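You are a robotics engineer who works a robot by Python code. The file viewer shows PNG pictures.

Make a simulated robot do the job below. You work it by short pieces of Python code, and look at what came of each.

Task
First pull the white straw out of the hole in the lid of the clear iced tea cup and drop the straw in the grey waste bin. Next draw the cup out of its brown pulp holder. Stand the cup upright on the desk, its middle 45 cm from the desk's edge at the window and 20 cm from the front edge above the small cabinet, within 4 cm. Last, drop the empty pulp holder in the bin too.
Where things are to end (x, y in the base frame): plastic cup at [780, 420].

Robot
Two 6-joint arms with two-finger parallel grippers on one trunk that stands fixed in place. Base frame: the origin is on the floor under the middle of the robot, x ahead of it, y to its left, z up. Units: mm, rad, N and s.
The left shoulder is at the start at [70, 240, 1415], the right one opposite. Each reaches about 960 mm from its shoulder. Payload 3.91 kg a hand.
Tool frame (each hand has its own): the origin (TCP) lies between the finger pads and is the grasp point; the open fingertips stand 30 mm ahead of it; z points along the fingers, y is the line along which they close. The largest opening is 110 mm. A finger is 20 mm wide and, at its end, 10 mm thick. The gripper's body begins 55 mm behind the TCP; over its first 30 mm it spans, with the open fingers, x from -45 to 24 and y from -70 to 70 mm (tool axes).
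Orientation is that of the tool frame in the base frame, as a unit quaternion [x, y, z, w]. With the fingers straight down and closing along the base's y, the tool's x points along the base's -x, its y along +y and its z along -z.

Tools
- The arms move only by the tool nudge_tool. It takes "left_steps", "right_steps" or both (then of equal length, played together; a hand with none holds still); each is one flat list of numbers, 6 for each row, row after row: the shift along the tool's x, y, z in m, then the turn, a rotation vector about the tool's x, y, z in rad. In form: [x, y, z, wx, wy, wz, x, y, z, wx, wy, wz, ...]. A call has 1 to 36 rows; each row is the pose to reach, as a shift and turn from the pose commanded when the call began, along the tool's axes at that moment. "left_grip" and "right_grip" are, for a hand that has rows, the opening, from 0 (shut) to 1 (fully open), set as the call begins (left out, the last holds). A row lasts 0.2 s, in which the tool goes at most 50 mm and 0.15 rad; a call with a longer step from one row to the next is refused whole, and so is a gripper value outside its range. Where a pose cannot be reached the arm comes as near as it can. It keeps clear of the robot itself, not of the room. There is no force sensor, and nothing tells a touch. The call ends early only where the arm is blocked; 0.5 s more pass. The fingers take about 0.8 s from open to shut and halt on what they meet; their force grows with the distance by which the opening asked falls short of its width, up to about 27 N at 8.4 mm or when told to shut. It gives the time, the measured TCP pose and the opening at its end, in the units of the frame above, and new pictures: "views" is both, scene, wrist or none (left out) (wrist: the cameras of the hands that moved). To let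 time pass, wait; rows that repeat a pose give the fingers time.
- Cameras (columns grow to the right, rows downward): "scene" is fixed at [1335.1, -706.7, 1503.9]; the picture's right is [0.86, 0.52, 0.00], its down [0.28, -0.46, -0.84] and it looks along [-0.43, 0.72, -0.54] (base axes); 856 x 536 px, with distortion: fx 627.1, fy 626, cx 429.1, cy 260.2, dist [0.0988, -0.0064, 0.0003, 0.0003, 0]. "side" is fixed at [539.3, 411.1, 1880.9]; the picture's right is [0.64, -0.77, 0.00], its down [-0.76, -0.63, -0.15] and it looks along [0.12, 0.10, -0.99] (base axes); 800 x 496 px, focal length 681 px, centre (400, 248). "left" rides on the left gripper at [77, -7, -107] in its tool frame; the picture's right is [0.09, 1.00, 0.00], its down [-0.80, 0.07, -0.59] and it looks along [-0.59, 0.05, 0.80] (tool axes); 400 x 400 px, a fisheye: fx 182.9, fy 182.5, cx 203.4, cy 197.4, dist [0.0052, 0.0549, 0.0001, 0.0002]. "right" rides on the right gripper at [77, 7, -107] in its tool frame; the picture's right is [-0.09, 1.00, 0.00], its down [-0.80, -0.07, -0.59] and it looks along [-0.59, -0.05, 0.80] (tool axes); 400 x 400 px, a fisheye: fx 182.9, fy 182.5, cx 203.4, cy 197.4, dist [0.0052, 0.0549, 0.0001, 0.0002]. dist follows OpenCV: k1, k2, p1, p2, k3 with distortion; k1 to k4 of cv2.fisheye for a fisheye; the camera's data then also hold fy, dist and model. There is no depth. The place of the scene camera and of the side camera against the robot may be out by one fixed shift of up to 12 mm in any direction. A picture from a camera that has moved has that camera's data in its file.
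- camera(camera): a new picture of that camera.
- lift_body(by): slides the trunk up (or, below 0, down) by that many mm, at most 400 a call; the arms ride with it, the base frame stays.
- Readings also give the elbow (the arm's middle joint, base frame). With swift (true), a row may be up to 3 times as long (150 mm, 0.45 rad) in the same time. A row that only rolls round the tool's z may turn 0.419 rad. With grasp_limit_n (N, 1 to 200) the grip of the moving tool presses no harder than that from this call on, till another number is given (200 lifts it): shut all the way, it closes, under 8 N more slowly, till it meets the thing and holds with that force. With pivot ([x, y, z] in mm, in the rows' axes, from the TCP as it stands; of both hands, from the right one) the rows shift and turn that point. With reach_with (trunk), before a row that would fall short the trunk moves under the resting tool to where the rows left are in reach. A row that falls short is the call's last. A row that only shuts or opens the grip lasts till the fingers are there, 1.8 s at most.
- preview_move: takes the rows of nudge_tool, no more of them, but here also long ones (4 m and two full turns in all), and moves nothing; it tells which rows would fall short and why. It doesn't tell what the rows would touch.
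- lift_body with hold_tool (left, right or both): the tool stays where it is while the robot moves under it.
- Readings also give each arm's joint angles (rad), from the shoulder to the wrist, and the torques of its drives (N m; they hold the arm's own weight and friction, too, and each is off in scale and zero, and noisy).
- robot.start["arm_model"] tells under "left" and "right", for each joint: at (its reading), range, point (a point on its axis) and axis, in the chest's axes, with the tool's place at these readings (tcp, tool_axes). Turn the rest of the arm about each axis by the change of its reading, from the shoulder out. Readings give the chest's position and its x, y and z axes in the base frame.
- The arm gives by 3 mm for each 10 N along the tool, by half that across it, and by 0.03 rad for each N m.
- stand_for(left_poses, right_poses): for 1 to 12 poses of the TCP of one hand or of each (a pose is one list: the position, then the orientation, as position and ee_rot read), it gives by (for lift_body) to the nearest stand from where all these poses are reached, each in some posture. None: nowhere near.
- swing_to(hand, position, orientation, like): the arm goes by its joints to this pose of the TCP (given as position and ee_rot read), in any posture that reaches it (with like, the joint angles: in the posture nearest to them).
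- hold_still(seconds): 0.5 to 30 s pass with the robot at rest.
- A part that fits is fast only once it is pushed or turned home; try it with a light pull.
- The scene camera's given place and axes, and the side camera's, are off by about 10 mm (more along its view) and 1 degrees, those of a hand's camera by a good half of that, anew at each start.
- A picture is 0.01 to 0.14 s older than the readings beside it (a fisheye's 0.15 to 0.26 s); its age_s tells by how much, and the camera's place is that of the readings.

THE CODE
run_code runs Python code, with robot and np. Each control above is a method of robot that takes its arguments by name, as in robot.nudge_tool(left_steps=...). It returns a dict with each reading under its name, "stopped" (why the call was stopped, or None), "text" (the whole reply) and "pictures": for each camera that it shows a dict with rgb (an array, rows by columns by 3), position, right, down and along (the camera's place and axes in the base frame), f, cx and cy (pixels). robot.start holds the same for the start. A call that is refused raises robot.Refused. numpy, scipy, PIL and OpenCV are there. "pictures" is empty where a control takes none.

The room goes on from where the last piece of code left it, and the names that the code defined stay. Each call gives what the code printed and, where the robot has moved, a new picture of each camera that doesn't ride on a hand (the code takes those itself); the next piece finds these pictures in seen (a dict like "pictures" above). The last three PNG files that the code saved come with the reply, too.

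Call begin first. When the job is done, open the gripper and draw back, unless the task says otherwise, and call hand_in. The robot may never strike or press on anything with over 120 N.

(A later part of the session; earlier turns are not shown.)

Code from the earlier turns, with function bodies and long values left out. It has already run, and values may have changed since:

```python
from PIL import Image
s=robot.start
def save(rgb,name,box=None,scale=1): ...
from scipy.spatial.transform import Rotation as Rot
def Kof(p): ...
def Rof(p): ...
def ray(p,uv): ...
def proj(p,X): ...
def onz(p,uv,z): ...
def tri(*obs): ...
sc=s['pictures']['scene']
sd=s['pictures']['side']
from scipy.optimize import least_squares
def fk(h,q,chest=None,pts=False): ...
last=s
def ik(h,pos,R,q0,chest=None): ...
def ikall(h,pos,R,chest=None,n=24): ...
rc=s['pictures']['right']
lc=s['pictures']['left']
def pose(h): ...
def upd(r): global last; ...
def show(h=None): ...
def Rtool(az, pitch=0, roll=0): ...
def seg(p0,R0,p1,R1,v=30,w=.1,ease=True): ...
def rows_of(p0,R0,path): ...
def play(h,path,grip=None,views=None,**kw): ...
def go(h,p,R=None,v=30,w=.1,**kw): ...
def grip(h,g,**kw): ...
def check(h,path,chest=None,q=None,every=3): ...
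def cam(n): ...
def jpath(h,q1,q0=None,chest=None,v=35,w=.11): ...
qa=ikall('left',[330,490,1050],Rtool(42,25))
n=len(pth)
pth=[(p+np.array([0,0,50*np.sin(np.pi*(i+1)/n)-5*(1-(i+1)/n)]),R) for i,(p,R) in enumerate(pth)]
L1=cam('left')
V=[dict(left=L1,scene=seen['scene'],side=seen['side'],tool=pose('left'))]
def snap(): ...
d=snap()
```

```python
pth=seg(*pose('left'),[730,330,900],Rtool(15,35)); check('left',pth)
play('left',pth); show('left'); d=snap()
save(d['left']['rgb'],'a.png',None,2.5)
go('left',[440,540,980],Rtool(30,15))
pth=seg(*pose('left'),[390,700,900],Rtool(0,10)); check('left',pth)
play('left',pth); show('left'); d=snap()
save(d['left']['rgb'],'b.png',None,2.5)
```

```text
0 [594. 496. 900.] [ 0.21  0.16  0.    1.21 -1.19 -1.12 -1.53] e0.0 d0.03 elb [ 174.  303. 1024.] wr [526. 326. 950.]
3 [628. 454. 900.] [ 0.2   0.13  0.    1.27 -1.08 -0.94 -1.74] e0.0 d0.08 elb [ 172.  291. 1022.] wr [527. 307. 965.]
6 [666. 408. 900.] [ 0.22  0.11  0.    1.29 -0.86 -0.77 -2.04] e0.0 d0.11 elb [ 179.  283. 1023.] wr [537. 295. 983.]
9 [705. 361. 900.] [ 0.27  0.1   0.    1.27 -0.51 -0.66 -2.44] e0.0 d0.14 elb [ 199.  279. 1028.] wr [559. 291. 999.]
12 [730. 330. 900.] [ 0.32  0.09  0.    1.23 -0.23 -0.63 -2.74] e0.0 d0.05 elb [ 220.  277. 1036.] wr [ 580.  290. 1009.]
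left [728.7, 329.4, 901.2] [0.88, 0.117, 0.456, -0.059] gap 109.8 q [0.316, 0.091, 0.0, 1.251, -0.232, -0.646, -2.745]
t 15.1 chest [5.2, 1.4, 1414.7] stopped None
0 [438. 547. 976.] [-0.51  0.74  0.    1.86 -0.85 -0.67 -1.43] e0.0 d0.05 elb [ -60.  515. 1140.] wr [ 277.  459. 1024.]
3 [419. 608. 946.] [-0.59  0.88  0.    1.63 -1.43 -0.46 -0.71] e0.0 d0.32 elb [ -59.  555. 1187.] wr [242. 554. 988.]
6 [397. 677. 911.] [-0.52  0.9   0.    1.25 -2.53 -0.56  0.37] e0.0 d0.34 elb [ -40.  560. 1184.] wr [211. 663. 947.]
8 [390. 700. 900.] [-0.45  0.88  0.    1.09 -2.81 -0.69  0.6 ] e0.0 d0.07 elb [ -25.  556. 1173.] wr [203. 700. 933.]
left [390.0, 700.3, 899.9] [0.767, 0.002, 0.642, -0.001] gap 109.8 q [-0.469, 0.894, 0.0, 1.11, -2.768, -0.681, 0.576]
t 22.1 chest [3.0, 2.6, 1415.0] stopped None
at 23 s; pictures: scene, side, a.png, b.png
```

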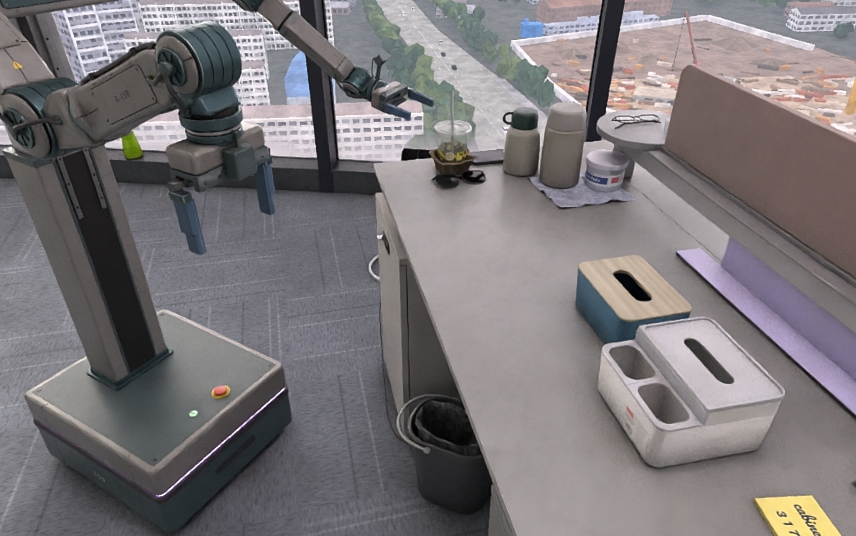

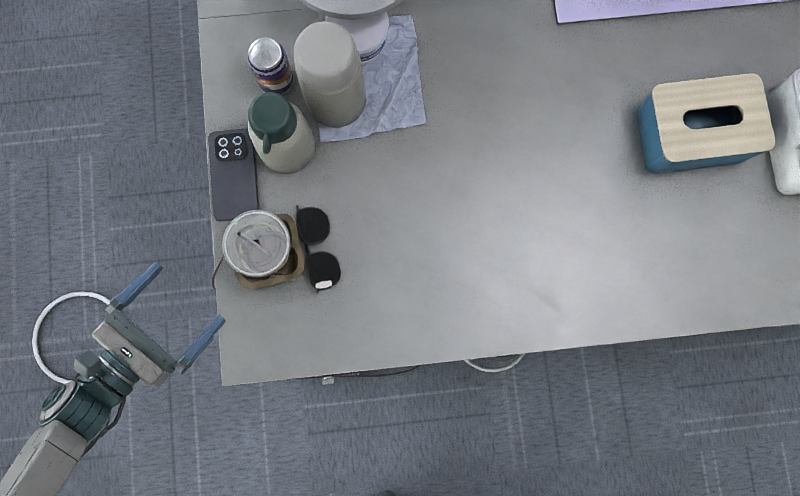

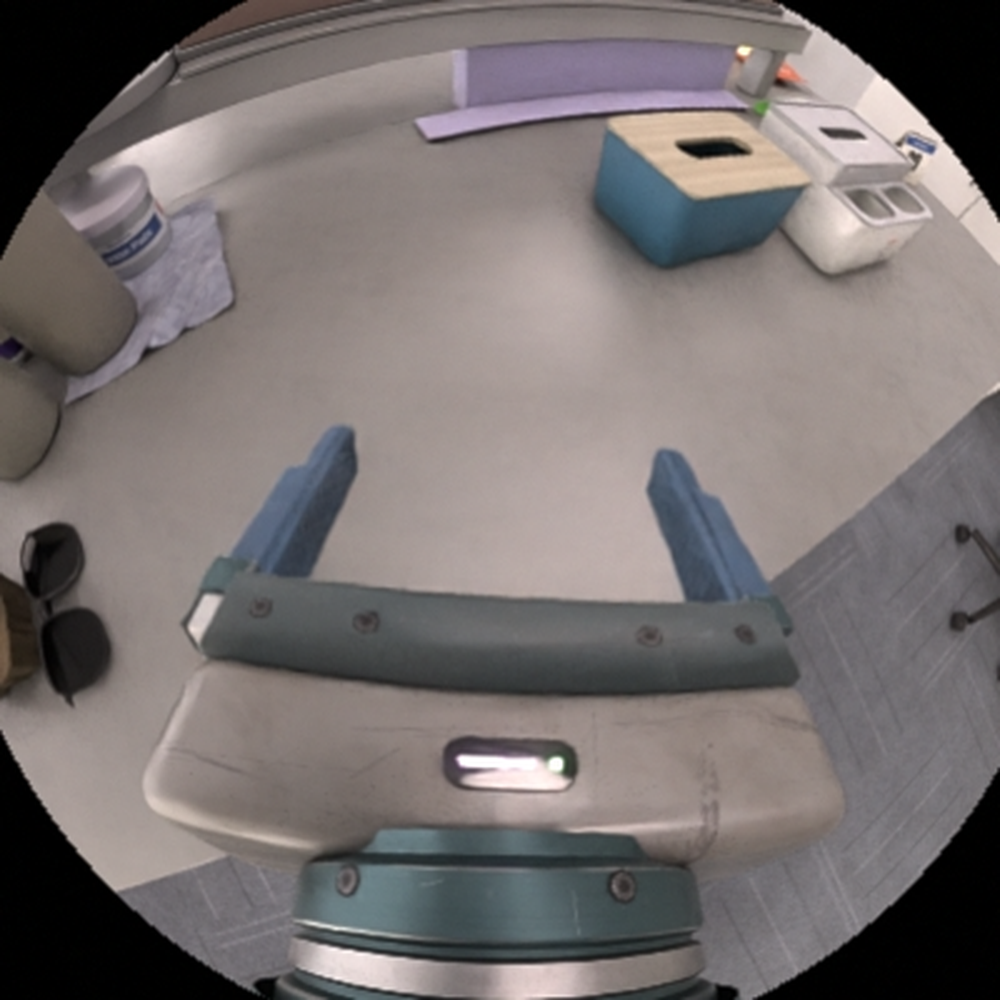

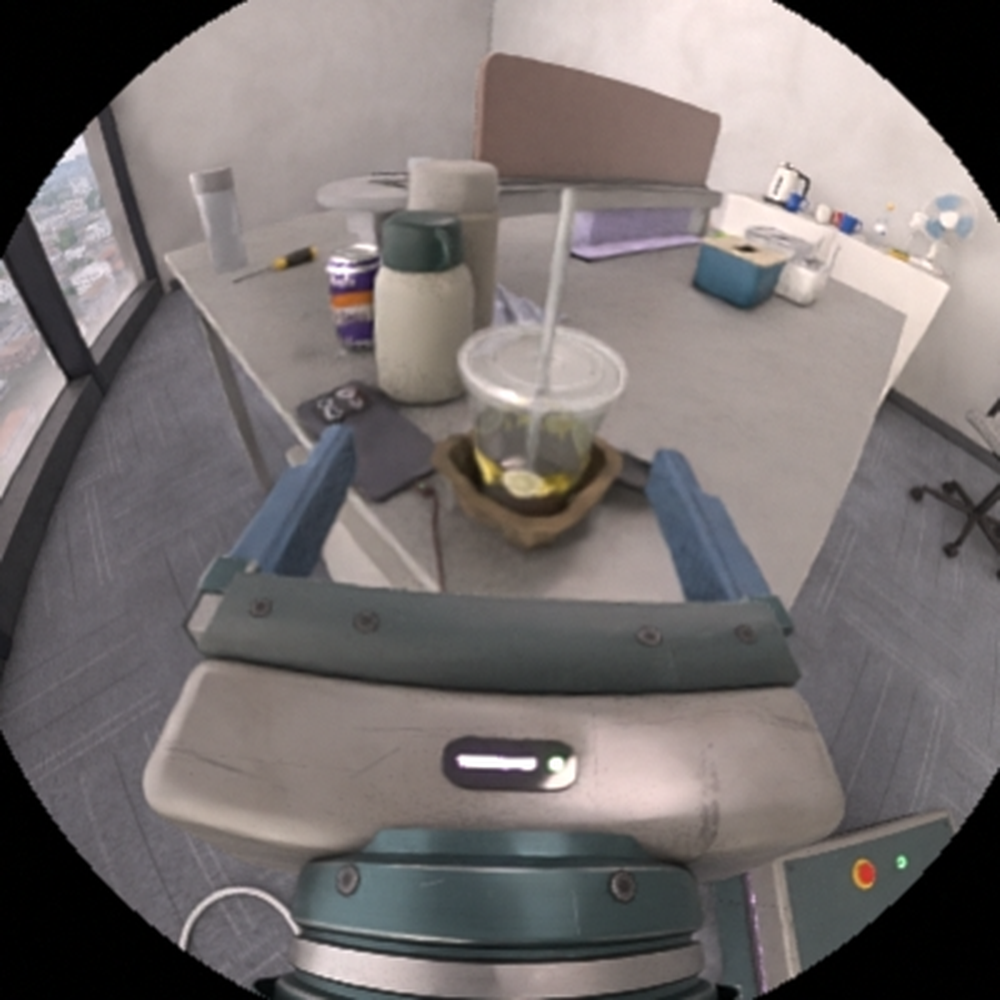

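```python
from PIL import ImageDraw
def tips(tool,gap=110,x=0): 
    p,R=tool; return np.array([p+R@[x,-(gap/2+5),30],p+R@[x,gap/2+5,30]])
def tile(items,name,half=20,sc=8,cols=5):
    W=2*half*sc; rows=(len(items)+cols-1)//cols
    out=Image.new('RGB',(W*cols,W*rows))
    for i,(rgb,uv,lab) in enumerate(items):
        u0,v0=int(round(uv[0]))-half,int(round(uv[1]))-half
        im=Image.fromarray(rgb).crop((u0,v0,u0+2*half,v0+2*half)).resize((W,W),Image.BICUBIC)
        dr=ImageDraw.Draw(im); x,y=(uv[0]-u0+.5)*sc,(uv[1]-v0+.5)*sc
        dr.ellipse((x-2,y-2,x+2,y+2),fill='red'); dr.text((3,3),f'{lab} o=({u0},{v0})',fill='yellow')
        out.paste(im,((i%cols)*W,(i//cols)*W))
        print(lab,(u0,v0),np.round(uv,1),end=' | ')
    print(); out.save(name)
for n,f in(('side','a.png'),('scene','b.png')):
    it=[]
    for k in range(2):
        for i,d in enumerate(V): it.append((d[n]['rgb'],proj(d[n],tips(d['tool']))[k],f'{i}{"LR"[k]}'))
    tile(it,f,half=25,sc=6)
```

```text
0L (165, 401) [190.  426.3] | 1L (188, 297) [212.9 321.7] | 2L (304, 265) [329.1 289.7] | 3L (469, 232) [494.3 256.7] | 4L (138, 238) [163.3 262.7] | 0R (265, 397) [289.8 421.8] | 1R (274, 293) [299.  318.3] | 2R (375, 224) [400.4 248.6] | 3R (545, 265) [569.5 290.3] | 4R (200, 290) [224.7 315.1] | 
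0L (313, 50) [338.2  75.2] | 1L (366, 90) [390.7 114.8] | 2L (391, 124) [416.5 148.8] | 3L (428, 168) [453.5 193.1] | 4L (394, 89) [418.8 114.2] | 0R (317, 65) [342.1  90. ] | 1R (372, 106) [397.3 130.7] | 2R (422, 139) [447.4 163.9] | 3R (414, 193) [439.3 218. ] | 4R (370, 102) [395.5 127.3] |
at 23 s; pictures: a.png, b.png
```

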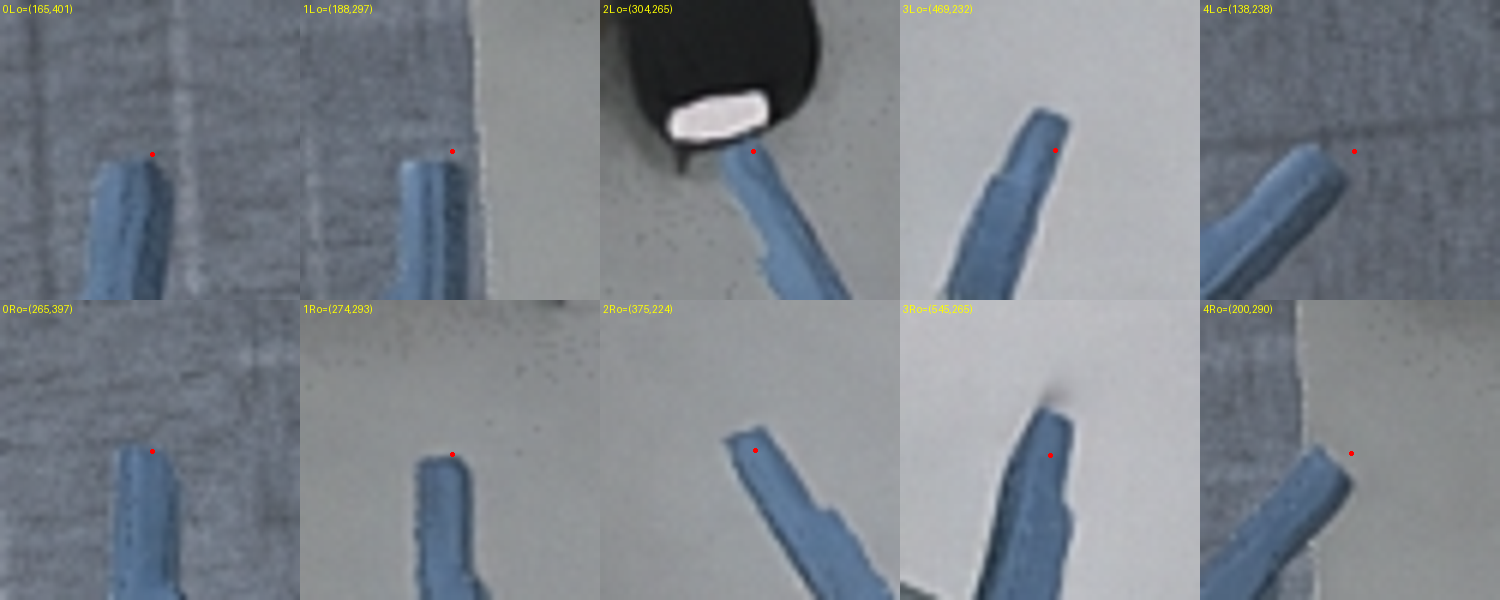

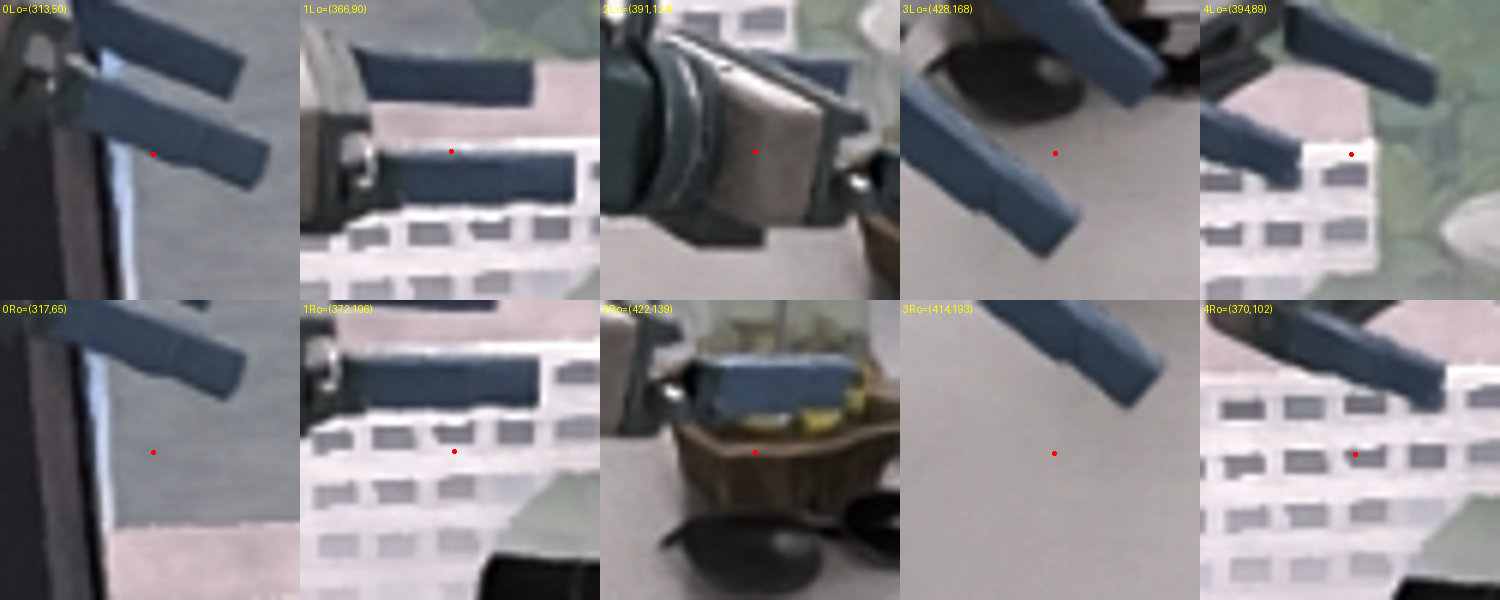

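```python
def tp(o,x,y,sc=6): return (o[0]+x/sc-.5,o[1]+y/sc-.5)
side_t={(0,0):tp((165,401),130,163),(0,1):tp((265,397),141,147),(1,0):tp((188,297),132,160),(1,1):tp((274,293),142,157),(2,0):tp((304,265),138,143),(2,1):tp((375,224),145,133),(3,0):tp((469,232),153,115),(3,1):tp((545,265),158,114),(4,0):tp((138,238),131,160),(4,1):tp((200,290),136,165)}
scene_t={(0,0):tp((313,50),238,78),(0,1):tp((317,65),238,77),(1,0):tp((366,90),232,82),(1,1):tp((372,106),239,81),(2,0):tp((391,124),248,80),(2,1):tp((422,139),250,85),(3,0):tp((428,168),250,88),(3,1):tp((414,193),248,86),(4,0):tp((394,89),236,88),(4,1):tp((370,102),243,87)}
def w(x,y,sc=2.5): return (x/sc-.5,y/sc-.5)
OB={'corner':[(V[0]['left'],w(394,581)),(V[2]['left'],w(97,599)),(lc,w(198,351)),(sd,(222,385)),(sc,(374.5,165))],
'stop':[(V[0]['left'],w(499,252)),(V[1]['left'],w(498,258)),(V[2]['left'],w(279,164)),(V[4]['left'],w(568,190)),(sd,(238.5,233)),(sc,(452.2,90.5))],
'slid':[(V[0]['left'],w(497,338)),(V[1]['left'],w(490,415)),(V[2]['left'],w(315,322)),(V[4]['left'],w(544,372)),(sd,(256,242)),(sc,(452.3,127.5))],
'cloth':[(V[0]['left'],w(677,324)),(V[1]['left'],w(707,425)),(V[2]['left'],w(737,438)),(V[3]['left'],w(234,301)),(sd,(426,123)),(sc,(560,208))],
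'mat':[(V[0]['left'],w(772,289)),(V[1]['left'],w(795,387)),(V[3]['left'],w(428,141)),(V[4]['left'],w(574,259)),(sd,(557,22)),(sc,(677,252))],
'boxhole':[(V[0]['left'],w(927,357)),(V[3]['left'],w(714,147)),(V[4]['left'],w(746,248)),(sd,(713,116.5)),(sc,(632.5,285))]}
lc['tool']=(np.array(s['left_position']),Rot.from_quat(s['left_ee_rot']).as_matrix())
rc['tool']=(np.array(s['right_position']),Rot.from_quat(s['right_ee_rot']).as_matrix())
def kind(p):
    if p.get('model')=='radial': return 'scene'
    if p.get('model')=='fisheye':
        t=p['tool']; return 'left' if (t[1].T@(p['position']-t[0]))[1]<0 else 'right'
    return 'side'
CAL={k:np.zeros(6) for k in('scene','side','left','right')}
def cor(p,cal=None):
    if p.get('cor'): return p
    c=(cal or CAL)[kind(p)]; R=Rof(p); U,_,Vt=np.linalg.svd(R); R=U@Vt; q=dict(p); q['cor']=True
    q['position']=np.array(p['position'])+R.T@c[:3]
    R2=Rot.from_rotvec(c[3:]).as_matrix()@R; q['right'],q['down'],q['along']=R2; return q
names=list(OB)
def res(x,verb=False):
    cal={'scene':x[:6],'side':x[6:12],'left':x[12:18],'right':np.zeros(6)}; X=x[18:].reshape(-1,3); r=[]
    for T,p in((side_t,sd),(scene_t,sc)):
        for (i,k),uv in T.items():
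            e=proj(cor(p,cal),tips(V[i]['tool'])[k])[0]-uv; r+=list(e/.7)
            if verb: print(kind(p),i,k,e.round(1),end=';')
    for k,uv in enumerate([(197,252.5),(267.5,213)]):
        e=proj(cor(sc,cal),tips(rc['tool'])[k])[0]-uv; r+=list(e/2)
        if verb: print('Rtip',e)
    for k,uv in enumerate([w(343,427),w(667,451)]):
        e=proj(cor(V[1]['left'],cal),tips(V[1]['tool'],x=9)[k])[0]-uv; r+=list(e/1.)
        if verb: print('tip',e)
    for n,Xi in zip(names,X):
        if verb: print(n,Xi.round(1))
        for p,uv in OB[n]:
            e=proj(cor(p,cal),Xi)[0]-uv; r+=list(e/.8)
            if verb: print('  ',kind(p),e.round(1),end='')
        if verb: print()
    r+=list(x[:3]/15)+list(x[3:6]/.02)+list(x[6:9]/15)+list(x[9:12]/.02)+list(x[12:15]/5)+list(x[15:18]/.01)
    return np.array(r)
x0=np.r_[np.zeros(18),np.ravel([tri(*OB[n])[0] for n in names])]
R_=least_squares(res,x0,loss='soft_l1',x_scale='jac'); x=R_.x; res(x,True)
CAL.update(scene=x[:6],side=x[6:12],left=x[12:18]); print(CAL)
```

```text
side 0 0 [ 1.  -0.1];side 0 1 [0.5 0.1];side 1 0 [ 0.4 -0.4];side 1 1 [-0.3 -1. ];side 2 0 [0.6 0.3];side 2 1 [-0.2  0.2];side 3 0 [-0.4  1.5];side 3 1 [-0.4  1.2];side 4 0 [-0.1  0.5];side 4 1 [-0.2 -0.7];scene 0 0 [-0.2  0.3];scene 0 1 [0.2 0.2];scene 1 0 [0.5 0. ];scene 1 1 [0.4 0. ];scene 2 0 [-0.6  0.5];scene 2 1 [-0.3 -0.2];scene 3 0 [ 0.5 -0.4];scene 3 1 [ 1.1 -0.1];scene 4 0 [-0.2 -0.4];scene 4 1 [-0.6 -0.1];Rtip [-0.242  0.151]
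Rtip [-0.646 -0.281]
tip [-1.042 -0.555]
tip [ 0.322 -0.811]
corner [317.8 605.7 741.6]
   left [-0.4 -1.1]   left [0.8 0.1]   left [-0.4  0.3]   side [-0.2  0.3]   scene [-0.7  0.3]
stop [527.1 679.5 970.5]
   left [0.6 0.1]   left [-0.1  1.2]   left [-0.1 -0.8]   left [0.8 0.5]   side [-0.9 -1.5]   scene [-0.  -0.4]
slid [530.4 679.9 870.3]
   left [-0. -0.]   left [-0.2 -0.1]   left [0.4 2.3]   left [ 0.1 -3.6]   side [-0.8  0.5]   scene [0.4 0.3]
cloth [871.4 618.9 752.9]
   left [ 0.  -0.2]   left [0.1 0.5]   left [-0.1  0.4]   left [-1.3  0.5]   side [ 0.6 -0.1]   scene [ 0.6 -0.4]
mat [1159.5  554.3  752.7]
   left [-0.3 -0.2]   left [-0.3  0.5]   left [-0.6 -0.6]   left [5.9 0.1]   side [ 0.1 -0. ]   scene [-0.   0.2]
boxhole [1136.9  255.4  838.3]
   left [-0.3 -0.3]   left [-0.2  0. ]   left [1.1 0.4]   side [ 0.3 -1.5]   scene [-1.4  0.2]
{'scene': array([-19.145,   8.018,  15.617,   0.011,   0.011,   0.001]), 'side': array([ 6.285, 18.493, 10.738, -0.015,  0.004, -0.019]), 'left': array([ 1.757, -4.541, -7.699,  0.002,  0.006, -0.005]), 'right': array([0., 0., 0., 0., 0., 0.])}
at 23 s; pictures: none, as the robot has not moved
```

```python
def circ(c,r,n=60): 
    a=np.linspace(0,2*np.pi,n); return np.c_[c[0]+r*np.cos(a),c[1]+r*np.sin(a),np.full(n,c[2])]
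def over(p,curves,center,half,W=600,cols=('red','lime','cyan','yellow','magenta','orange')):
    p=cor(p); uv=proj(p,center)[0]; u0,v0=int(uv[0])-half,int(uv[1])-half; sc_=W/(2*half)
    im=Image.fromarray(p['rgb']).crop((u0,v0,u0+2*half,v0+2*half)).resize((W,W),Image.BICUBIC); dr=ImageDraw.Draw(im)
    for i,cv in enumerate(curves):
        for x,y in (proj(p,cv)-[u0,v0]+.5)*sc_: dr.ellipse((x-1,y-1,x+1,y+1),fill=cols[i%len(cols)])
    dr.text((3,3),f'o=({u0},{v0}) s={sc_:.2f}',fill='yellow'); return im
def grid(ims,name,cols=3):
    W,H=ims[0].size; out=Image.new('RGB',(W*cols,H*((len(ims)+cols-1)//cols)))
    for i,im in enumerate(ims): out.paste(im,((i%cols)*W,(i//cols)*H))
    out.save(name)
cv=[circ([530,680,870],49),circ([530,680,800],36),np.linspace([530,680,870],[527,679.5,970],15)]
C=[530,680,840]
grid([over(V[1]['left'],cv,C,60),over(V[2]['left'],cv,C,60),over(V[4]['left'],cv,C,60),over(sd,cv,C,60),over(sc,cv,C,50),over(V[0]['left'],cv,C,50)],'a.png')
```

```text
at 23 s; pictures: a.png
```

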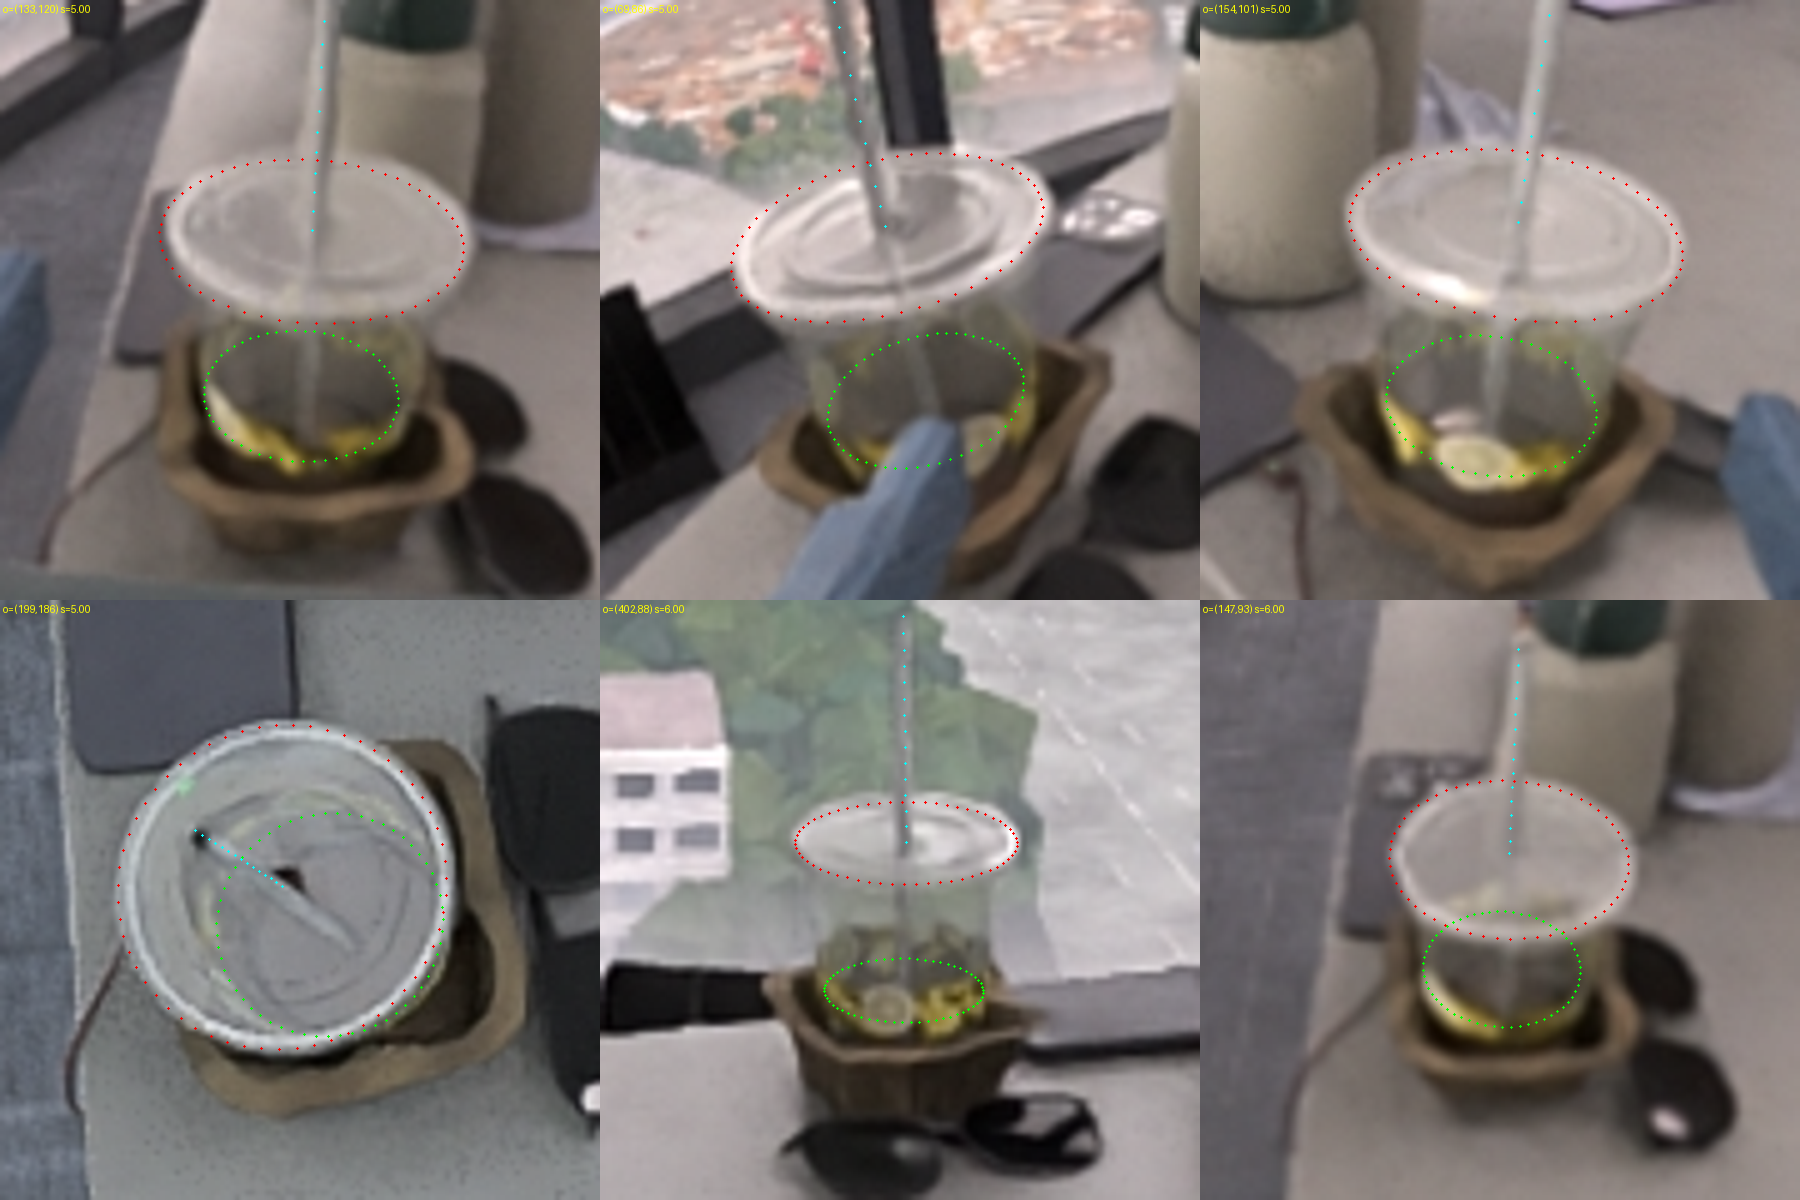

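```python
csd,csc=cor(sd),cor(sc)
ZD=745
c0=onz(csd,(222,385),ZD); e1=onz(csd,(799,324),ZD); e2=onz(csd,(197,0),ZD)
print(c0,e1,e2, onz(csc,(374.5,165),ZD),onz(csc,(515,535),ZD))
U=(e1-c0)/np.linalg.norm(e1-c0); N=np.array([-U[1],U[0],0]); print(U,N,np.degrees(np.arctan2(N[1],N[0])),(e2-c0)@U)
def un(X): X=np.array(X,float); return np.array([(X-c0)@U,(X-c0)@N,X[2]]).round(1)
def xyz(u,n,z): X=c0+U*u+N*n; X[2]=z; return X
print('target',un([780,420,745]),'cup',un([531,680,745]))
for nm,a,b in [('bin',(340+560/5,340+420/5),w(755,255)),('pivot',(340+433/5,340+552/5),w(714,243)),('cabtop',(405,263),w(955,168))]:
    X,e=tri((csc,a),(rc,b)); print(nm,X,e,un(X))
X,e=tri((csd,(494,371)),(rc,w(745,186))); print('handle',X,e,un(X))
for uv in [w(742,168),w(860,70),w(835,300),w(585,350)]: print(un(onz(rc,uv,0)))
save(rc['rgb'],'a.png',(240,20,400,180),6)
save(sc['rgb'],'b.png',(350,150,550,536),3)
for P,R in [([600,100,600],Rtool(42,10)),(xyz(520,100,480),Rtool(42,0)),(xyz(520,100,480),Rtool(30,0))]:
  for ch in (1100,1000,900):
    for h in ('left','right'):
      for q in ikall(h,P,R,chest=[3,1,ch],n=10):
        Pq=fk(h,q,[3,1,ch],True)[2]; print(np.round(P),ch,h,q.round(2),un(Pq[3]),un(Pq[5]))
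```

```text
[319.033 605.088 745.   ] [981.727 -68.54  745.   ] [ 799.493 1083.179  745.   ] [322.737 602.287 745.   ] [1145.881 -232.097  745.   ]
[ 0.701 -0.713  0.   ] [0.713 0.701 0.   ] 44.53123998662541 -3.870627467069602
target [455.2 198.8 745. ] cup [ 95.2 203.6 745. ]
bin [764.2 289.2 240.9] [1.4, 1.4] [537.4  95.8 240.9]
pivot [744.3 196.9 222.2] [1.8, 1.8] [589.2  16.9 222.2]
cabtop [563.2 395.9 620. ] [8.7, 8.7] [320.4  27.4 620. ]
handle [631.8 225.5 303.4] [11.2, 11.2] [489.9 -43.2 303.4]
[344.9   7.4   0. ]
[-93.6  33.    0. ]
[336.3 495.8   0. ]
[997.   63.7   0. ]
[755. 305. 480.] 1000 left [ 0.57 -0.08  0.    0.5  -2.07 -0.92 -0.93] [ 278.1 -288.7  669.4] [511.5 -89.8 480. ]
[755. 305. 480.] 1000 left [ 0.57 -0.08  0.    0.49  1.07  0.93  2.21] [ 278.2 -288.6  669.5] [511.5 -89.8 479.9]
[755. 305. 480.] 900 left [ 0.43 -0.1   0.    1.02 -1.77 -0.79 -1.41] [ 248.1 -328.6  539.6] [511.5 -89.8 480. ]
[755. 305. 480.] 900 left [ 0.43 -0.1   0.    1.02  1.37  0.79  1.73] [ 248.2 -328.6  539.6] [511.6 -89.8 479.9]
[755. 305. 480.] 1000 left [ 0.46 -0.04  0.    0.69 -2.18 -0.68 -0.88] [ 238.6 -304.5  643.4] [472.3 -83.9 480. ]
[755. 305. 480.] 1000 left [ 0.46 -0.04  0.    0.69  0.96  0.68  2.27] [ 238.6 -304.4  643.5] [472.2 -83.9 479.9]
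[755. 305. 480.] 900 left [ 0.36 -0.05  0.    1.14 -1.73 -0.55 -1.43] [ 215.5 -332.8  525.5] [472.2 -83.9 480. ]
[755. 305. 480.] 900 left [ 0.36 -0.05  0.    1.14  1.41  0.55  1.71] [ 215.5 -332.8  525.5] [472.3 -83.9 479.9]
at 23 s; pictures: a.png, b.png
```

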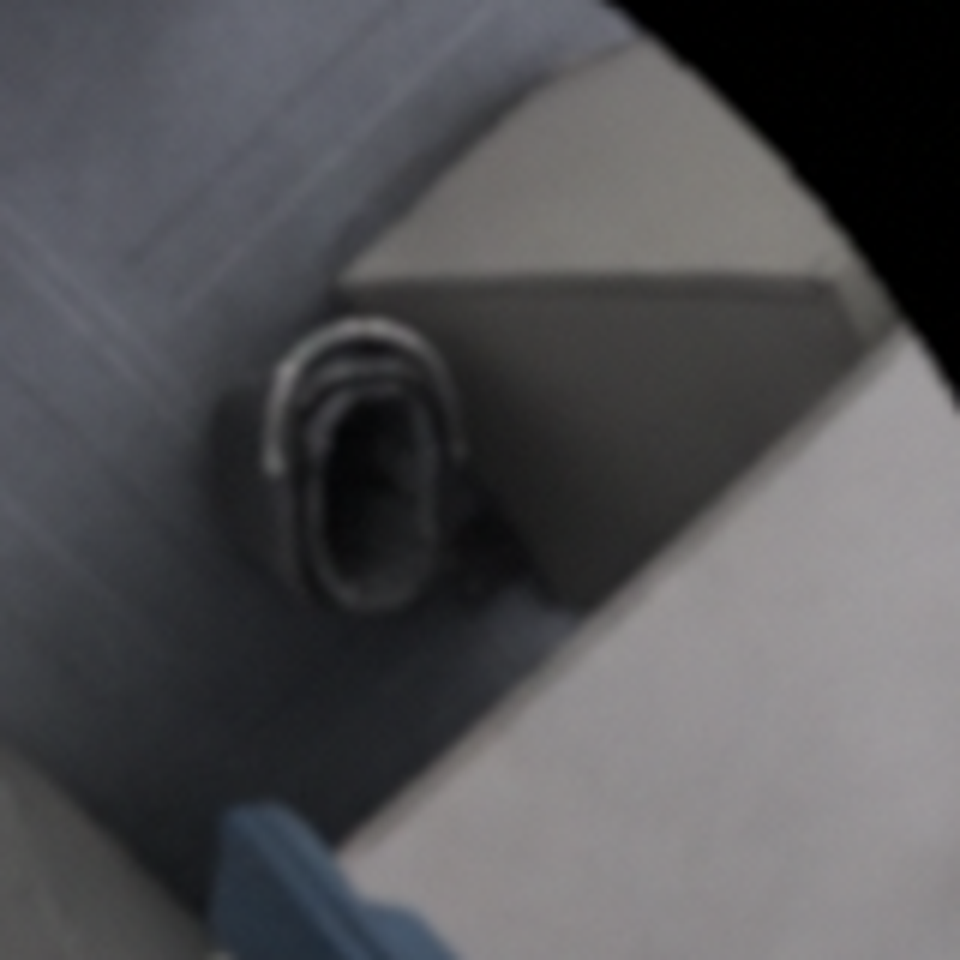

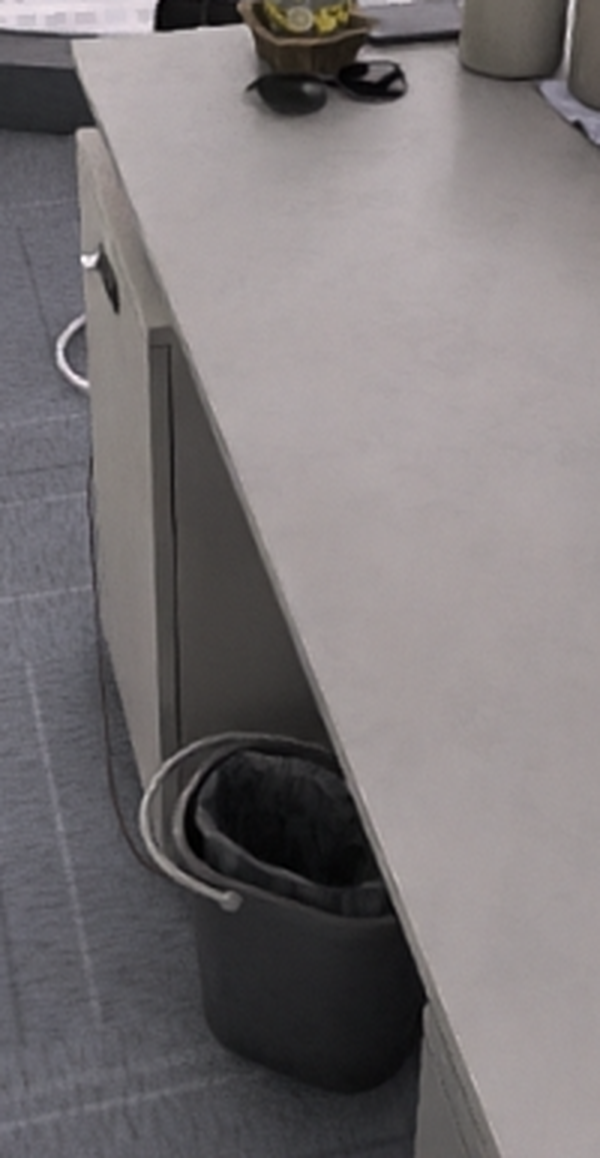

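```python
RS=Rtool(44.5,0)
S=np.array([528.3,679.6,940.])
pth=seg(*pose('left'),S-RS[:,2]*110,RS,v=20,w=.08); check('left',pth)
play('left',pth,grip=.5); show('left')
go('left',S-RS[:,2]*60,RS,v=20); show('left')
d=snap()
cv=[circ([531.5,679.5,871],50),np.linspace([531,680,871],[527,679.5,970],15)]
grid([over(d['left'],cv,S,90,800),over(d['side'],cv,S,80,800)],'a.png',2)
```

```text
0 [392. 697. 901.] [-0.46  0.88  0.    1.11 -2.75 -0.66  0.55] e0.0 d0.02 elb [ -28.  555. 1173.] wr [205. 692. 934.]
3 [408. 671. 912.] [-0.49  0.83  0.    1.31 -2.19 -0.53 -0.  ] e0.0 d0.23 elb [ -42.  543. 1163.] wr [225. 627. 936.]
6 [426. 642. 924.] [-0.45  0.73  0.    1.45 -1.64 -0.58 -0.63] e0.0 d0.19 elb [ -44.  513. 1132.] wr [257. 556. 937.]
9 [444. 612. 936.] [-0.35  0.59  0.    1.52 -1.39 -0.75 -1.01] e0.0 d0.10 elb [ -28.  469. 1090.] wr [298. 490. 939.]
11 [450. 602. 940.] [-0.31  0.54  0.    1.54 -1.36 -0.82 -1.09] e0.0 d0.02 elb [ -19.  452. 1076.] wr [314. 469. 940.]
left [449.6, 601.8, 940.6] [0.654, 0.268, 0.655, -0.27] gap 54.8 q [-0.323, 0.55, 0.0, 1.557, -1.351, -0.827, -1.103]
t 25.3 chest [3.3, 1.7, 1414.8] stopped None
left [486.4, 637.3, 940.6] [0.654, 0.268, 0.655, -0.268] gap 54.8 q [-0.218, 0.579, 0.0, 1.431, -1.349, -0.763, -1.068]
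t 26.7 chest [3.4, 2.0, 1414.8] stopped None
at 27 s; pictures: scene, side, a.png
```

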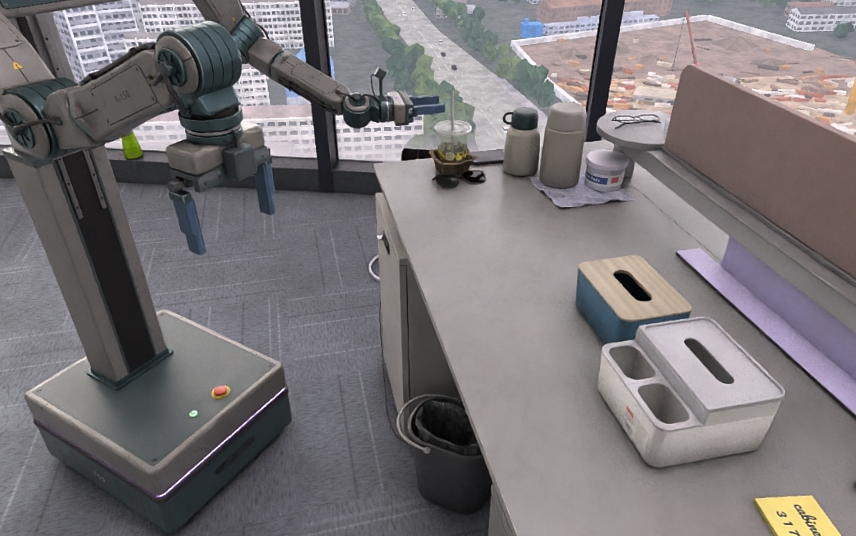

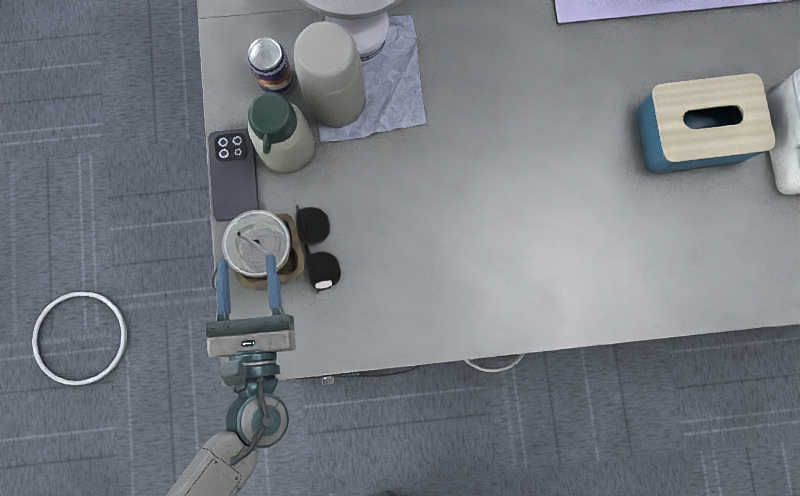

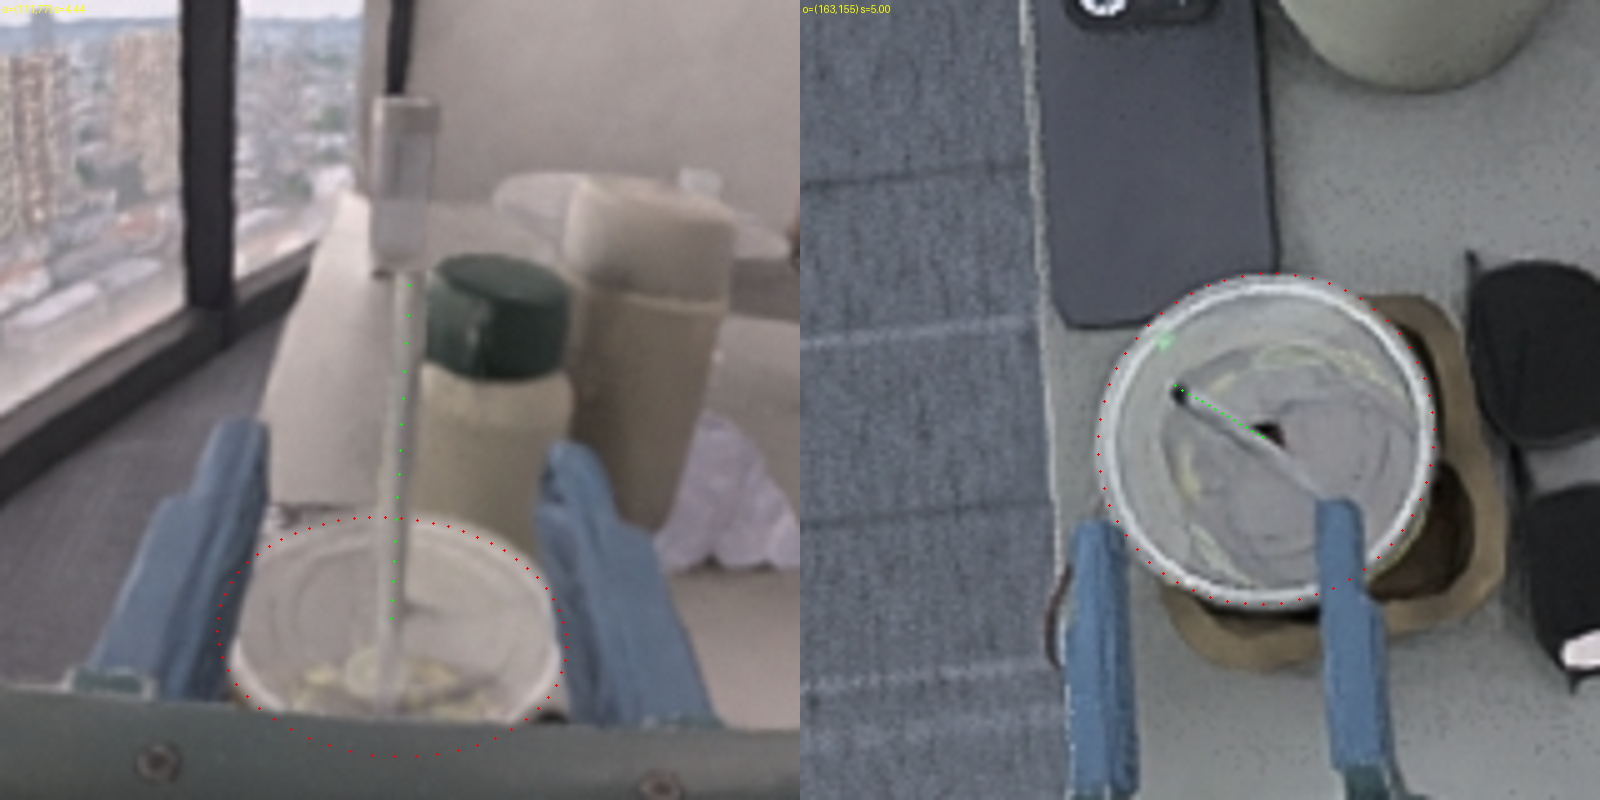

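```python
go('left',S-RS[:,2]*6,RS,v=15); show('left')
grip('left',0.,grasp_limit_n=10); robot.hold_still(seconds=.5); show('left')
a=cam('left')
p,R=pose('left')
go('left',p+[0,0,25],R,v=6); show('left')
d=snap()
grid([over(a,cv,S,90,600),over(d['left'],cv,S,90,600),over(d['scene'],cv,[530,680,880],60,600)],'a.png',3)
```

```text
left [523.4, 675.2, 938.6] [0.655, 0.265, 0.656, -0.266] gap 54.8 q [-0.093, 0.599, 0.0, 1.271, -1.398, -0.674, -1.002]
t 28.8 chest [3.5, 2.1, 1414.8] stopped None
left [523.5, 675.4, 940.0] [0.657, 0.266, 0.655, -0.264] gap 6.4 q [-0.098, 0.602, 0.0, 1.278, -1.382, -0.672, -1.011]
t 33.2 chest [3.6, 2.1, 1414.8] stopped None
left [524.4, 675.2, 963.7] [0.657, 0.266, 0.655, -0.264] gap 6.4 q [-0.126, 0.642, 0.0, 1.36, -1.269, -0.693, -1.101]
t 35.5 chest [3.6, 2.1, 1414.8] stopped None
at 36 s; pictures: scene, side, a.png
```

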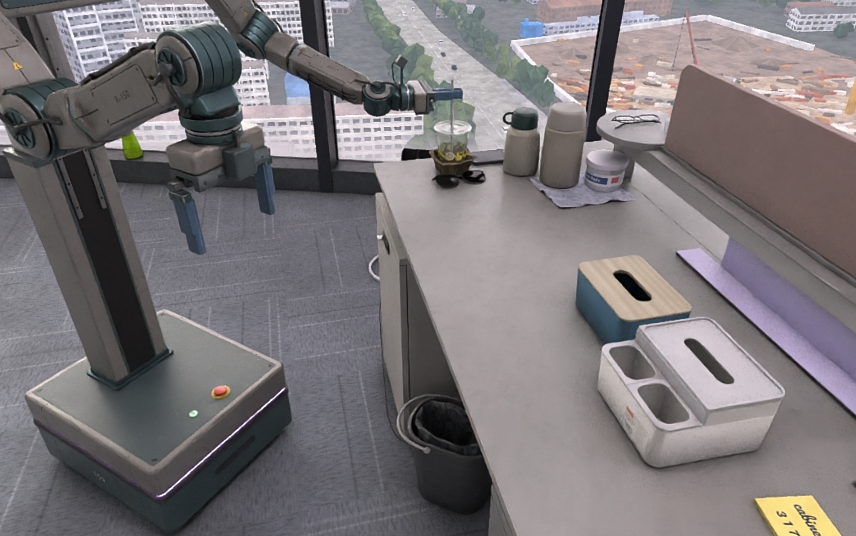

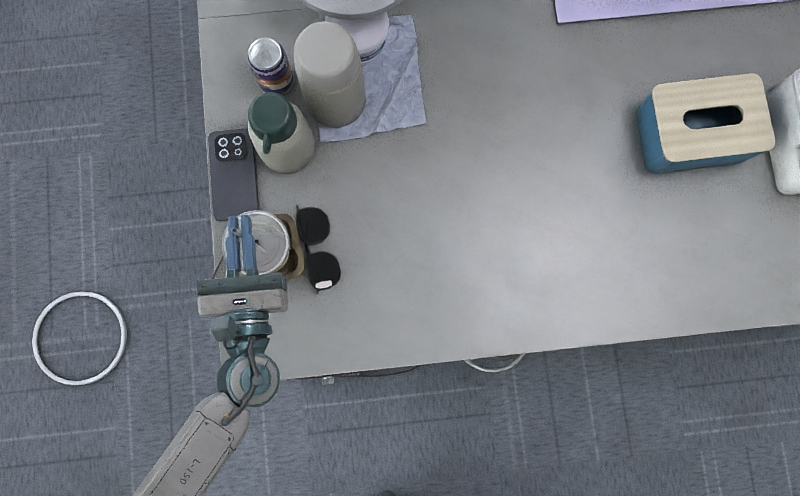

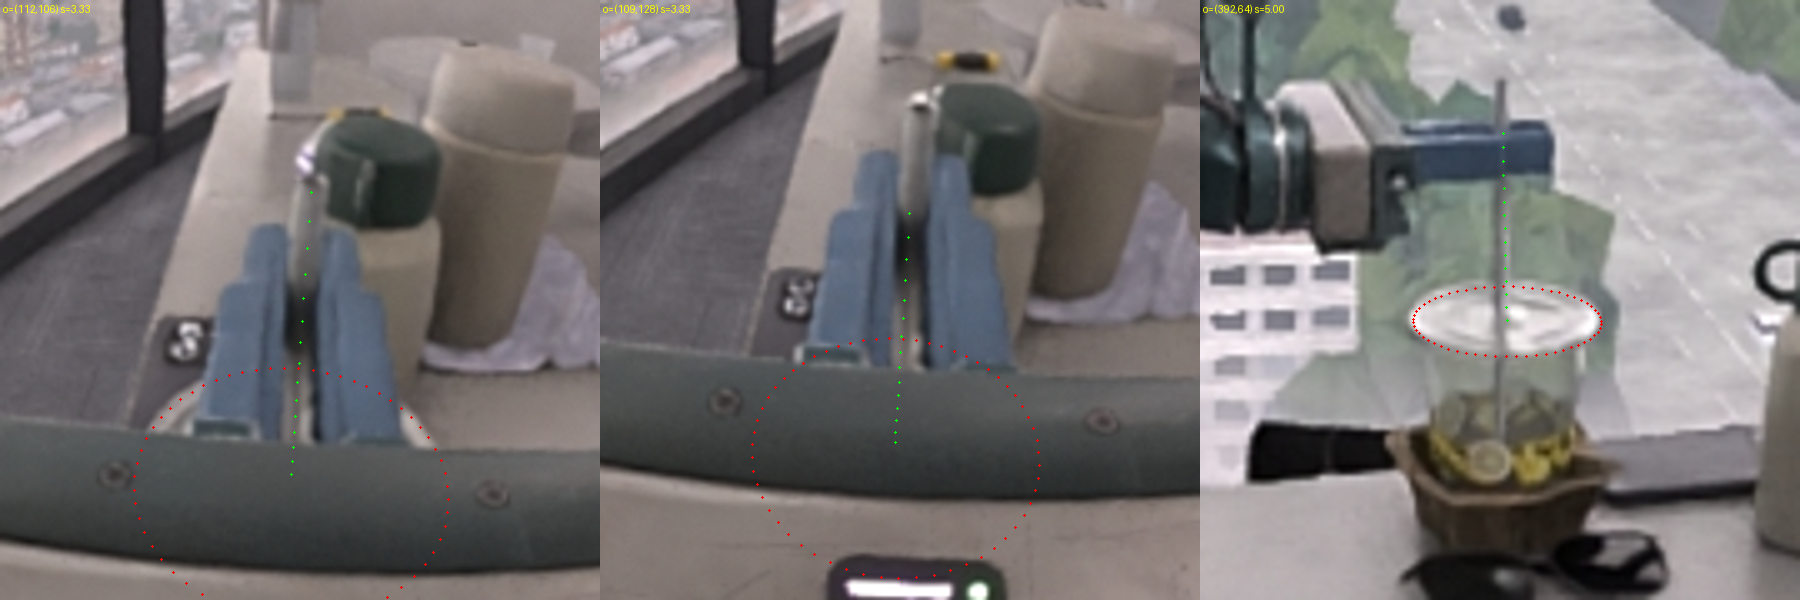

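```python
p,R=pose('left')
pth=seg(p,R,[525,675.5,1105],R,v=10); check('left',pth,every=6)
play('left',pth); show('left')
d=snap()
grid([over(d['scene'],cv,[530,680,950],90,900),over(d['side'],cv,[530,680,950],90,900)],'a.png',2)
```

```text
0 [524. 675. 967.] [-0.11  0.64  0.    1.34 -1.28 -0.68 -1.1 ] e0.0 d0.02 elb [  53.  483. 1087.] wr [388. 543. 967.]
6 [ 525.  675. 1020.] [-0.16  0.73  0.    1.5  -1.06 -0.74 -1.25] e0.0 d0.04 elb [  40.  513. 1112.] wr [ 388.  543. 1021.]
12 [ 525.  675. 1077.] [-0.21  0.85  0.    1.64 -0.87 -0.83 -1.36] e0.0 d0.03 elb [  34.  547. 1147.] wr [ 388.  544. 1077.]
16 [ 525.  676. 1105.] [-0.23  0.92  0.    1.7  -0.79 -0.88 -1.39] e0.0 d0.01 elb [  34.  565. 1169.] wr [ 388.  544. 1106.]
left [523.8, 675.1, 1105.2] [0.657, 0.266, 0.654, -0.264] gap 6.4 q [-0.244, 0.941, 0.0, 1.726, -0.773, -0.904, -1.377]
t 39.9 chest [4.2, 2.7, 1414.4] stopped None
at 40 s; pictures: scene, side, a.png
```

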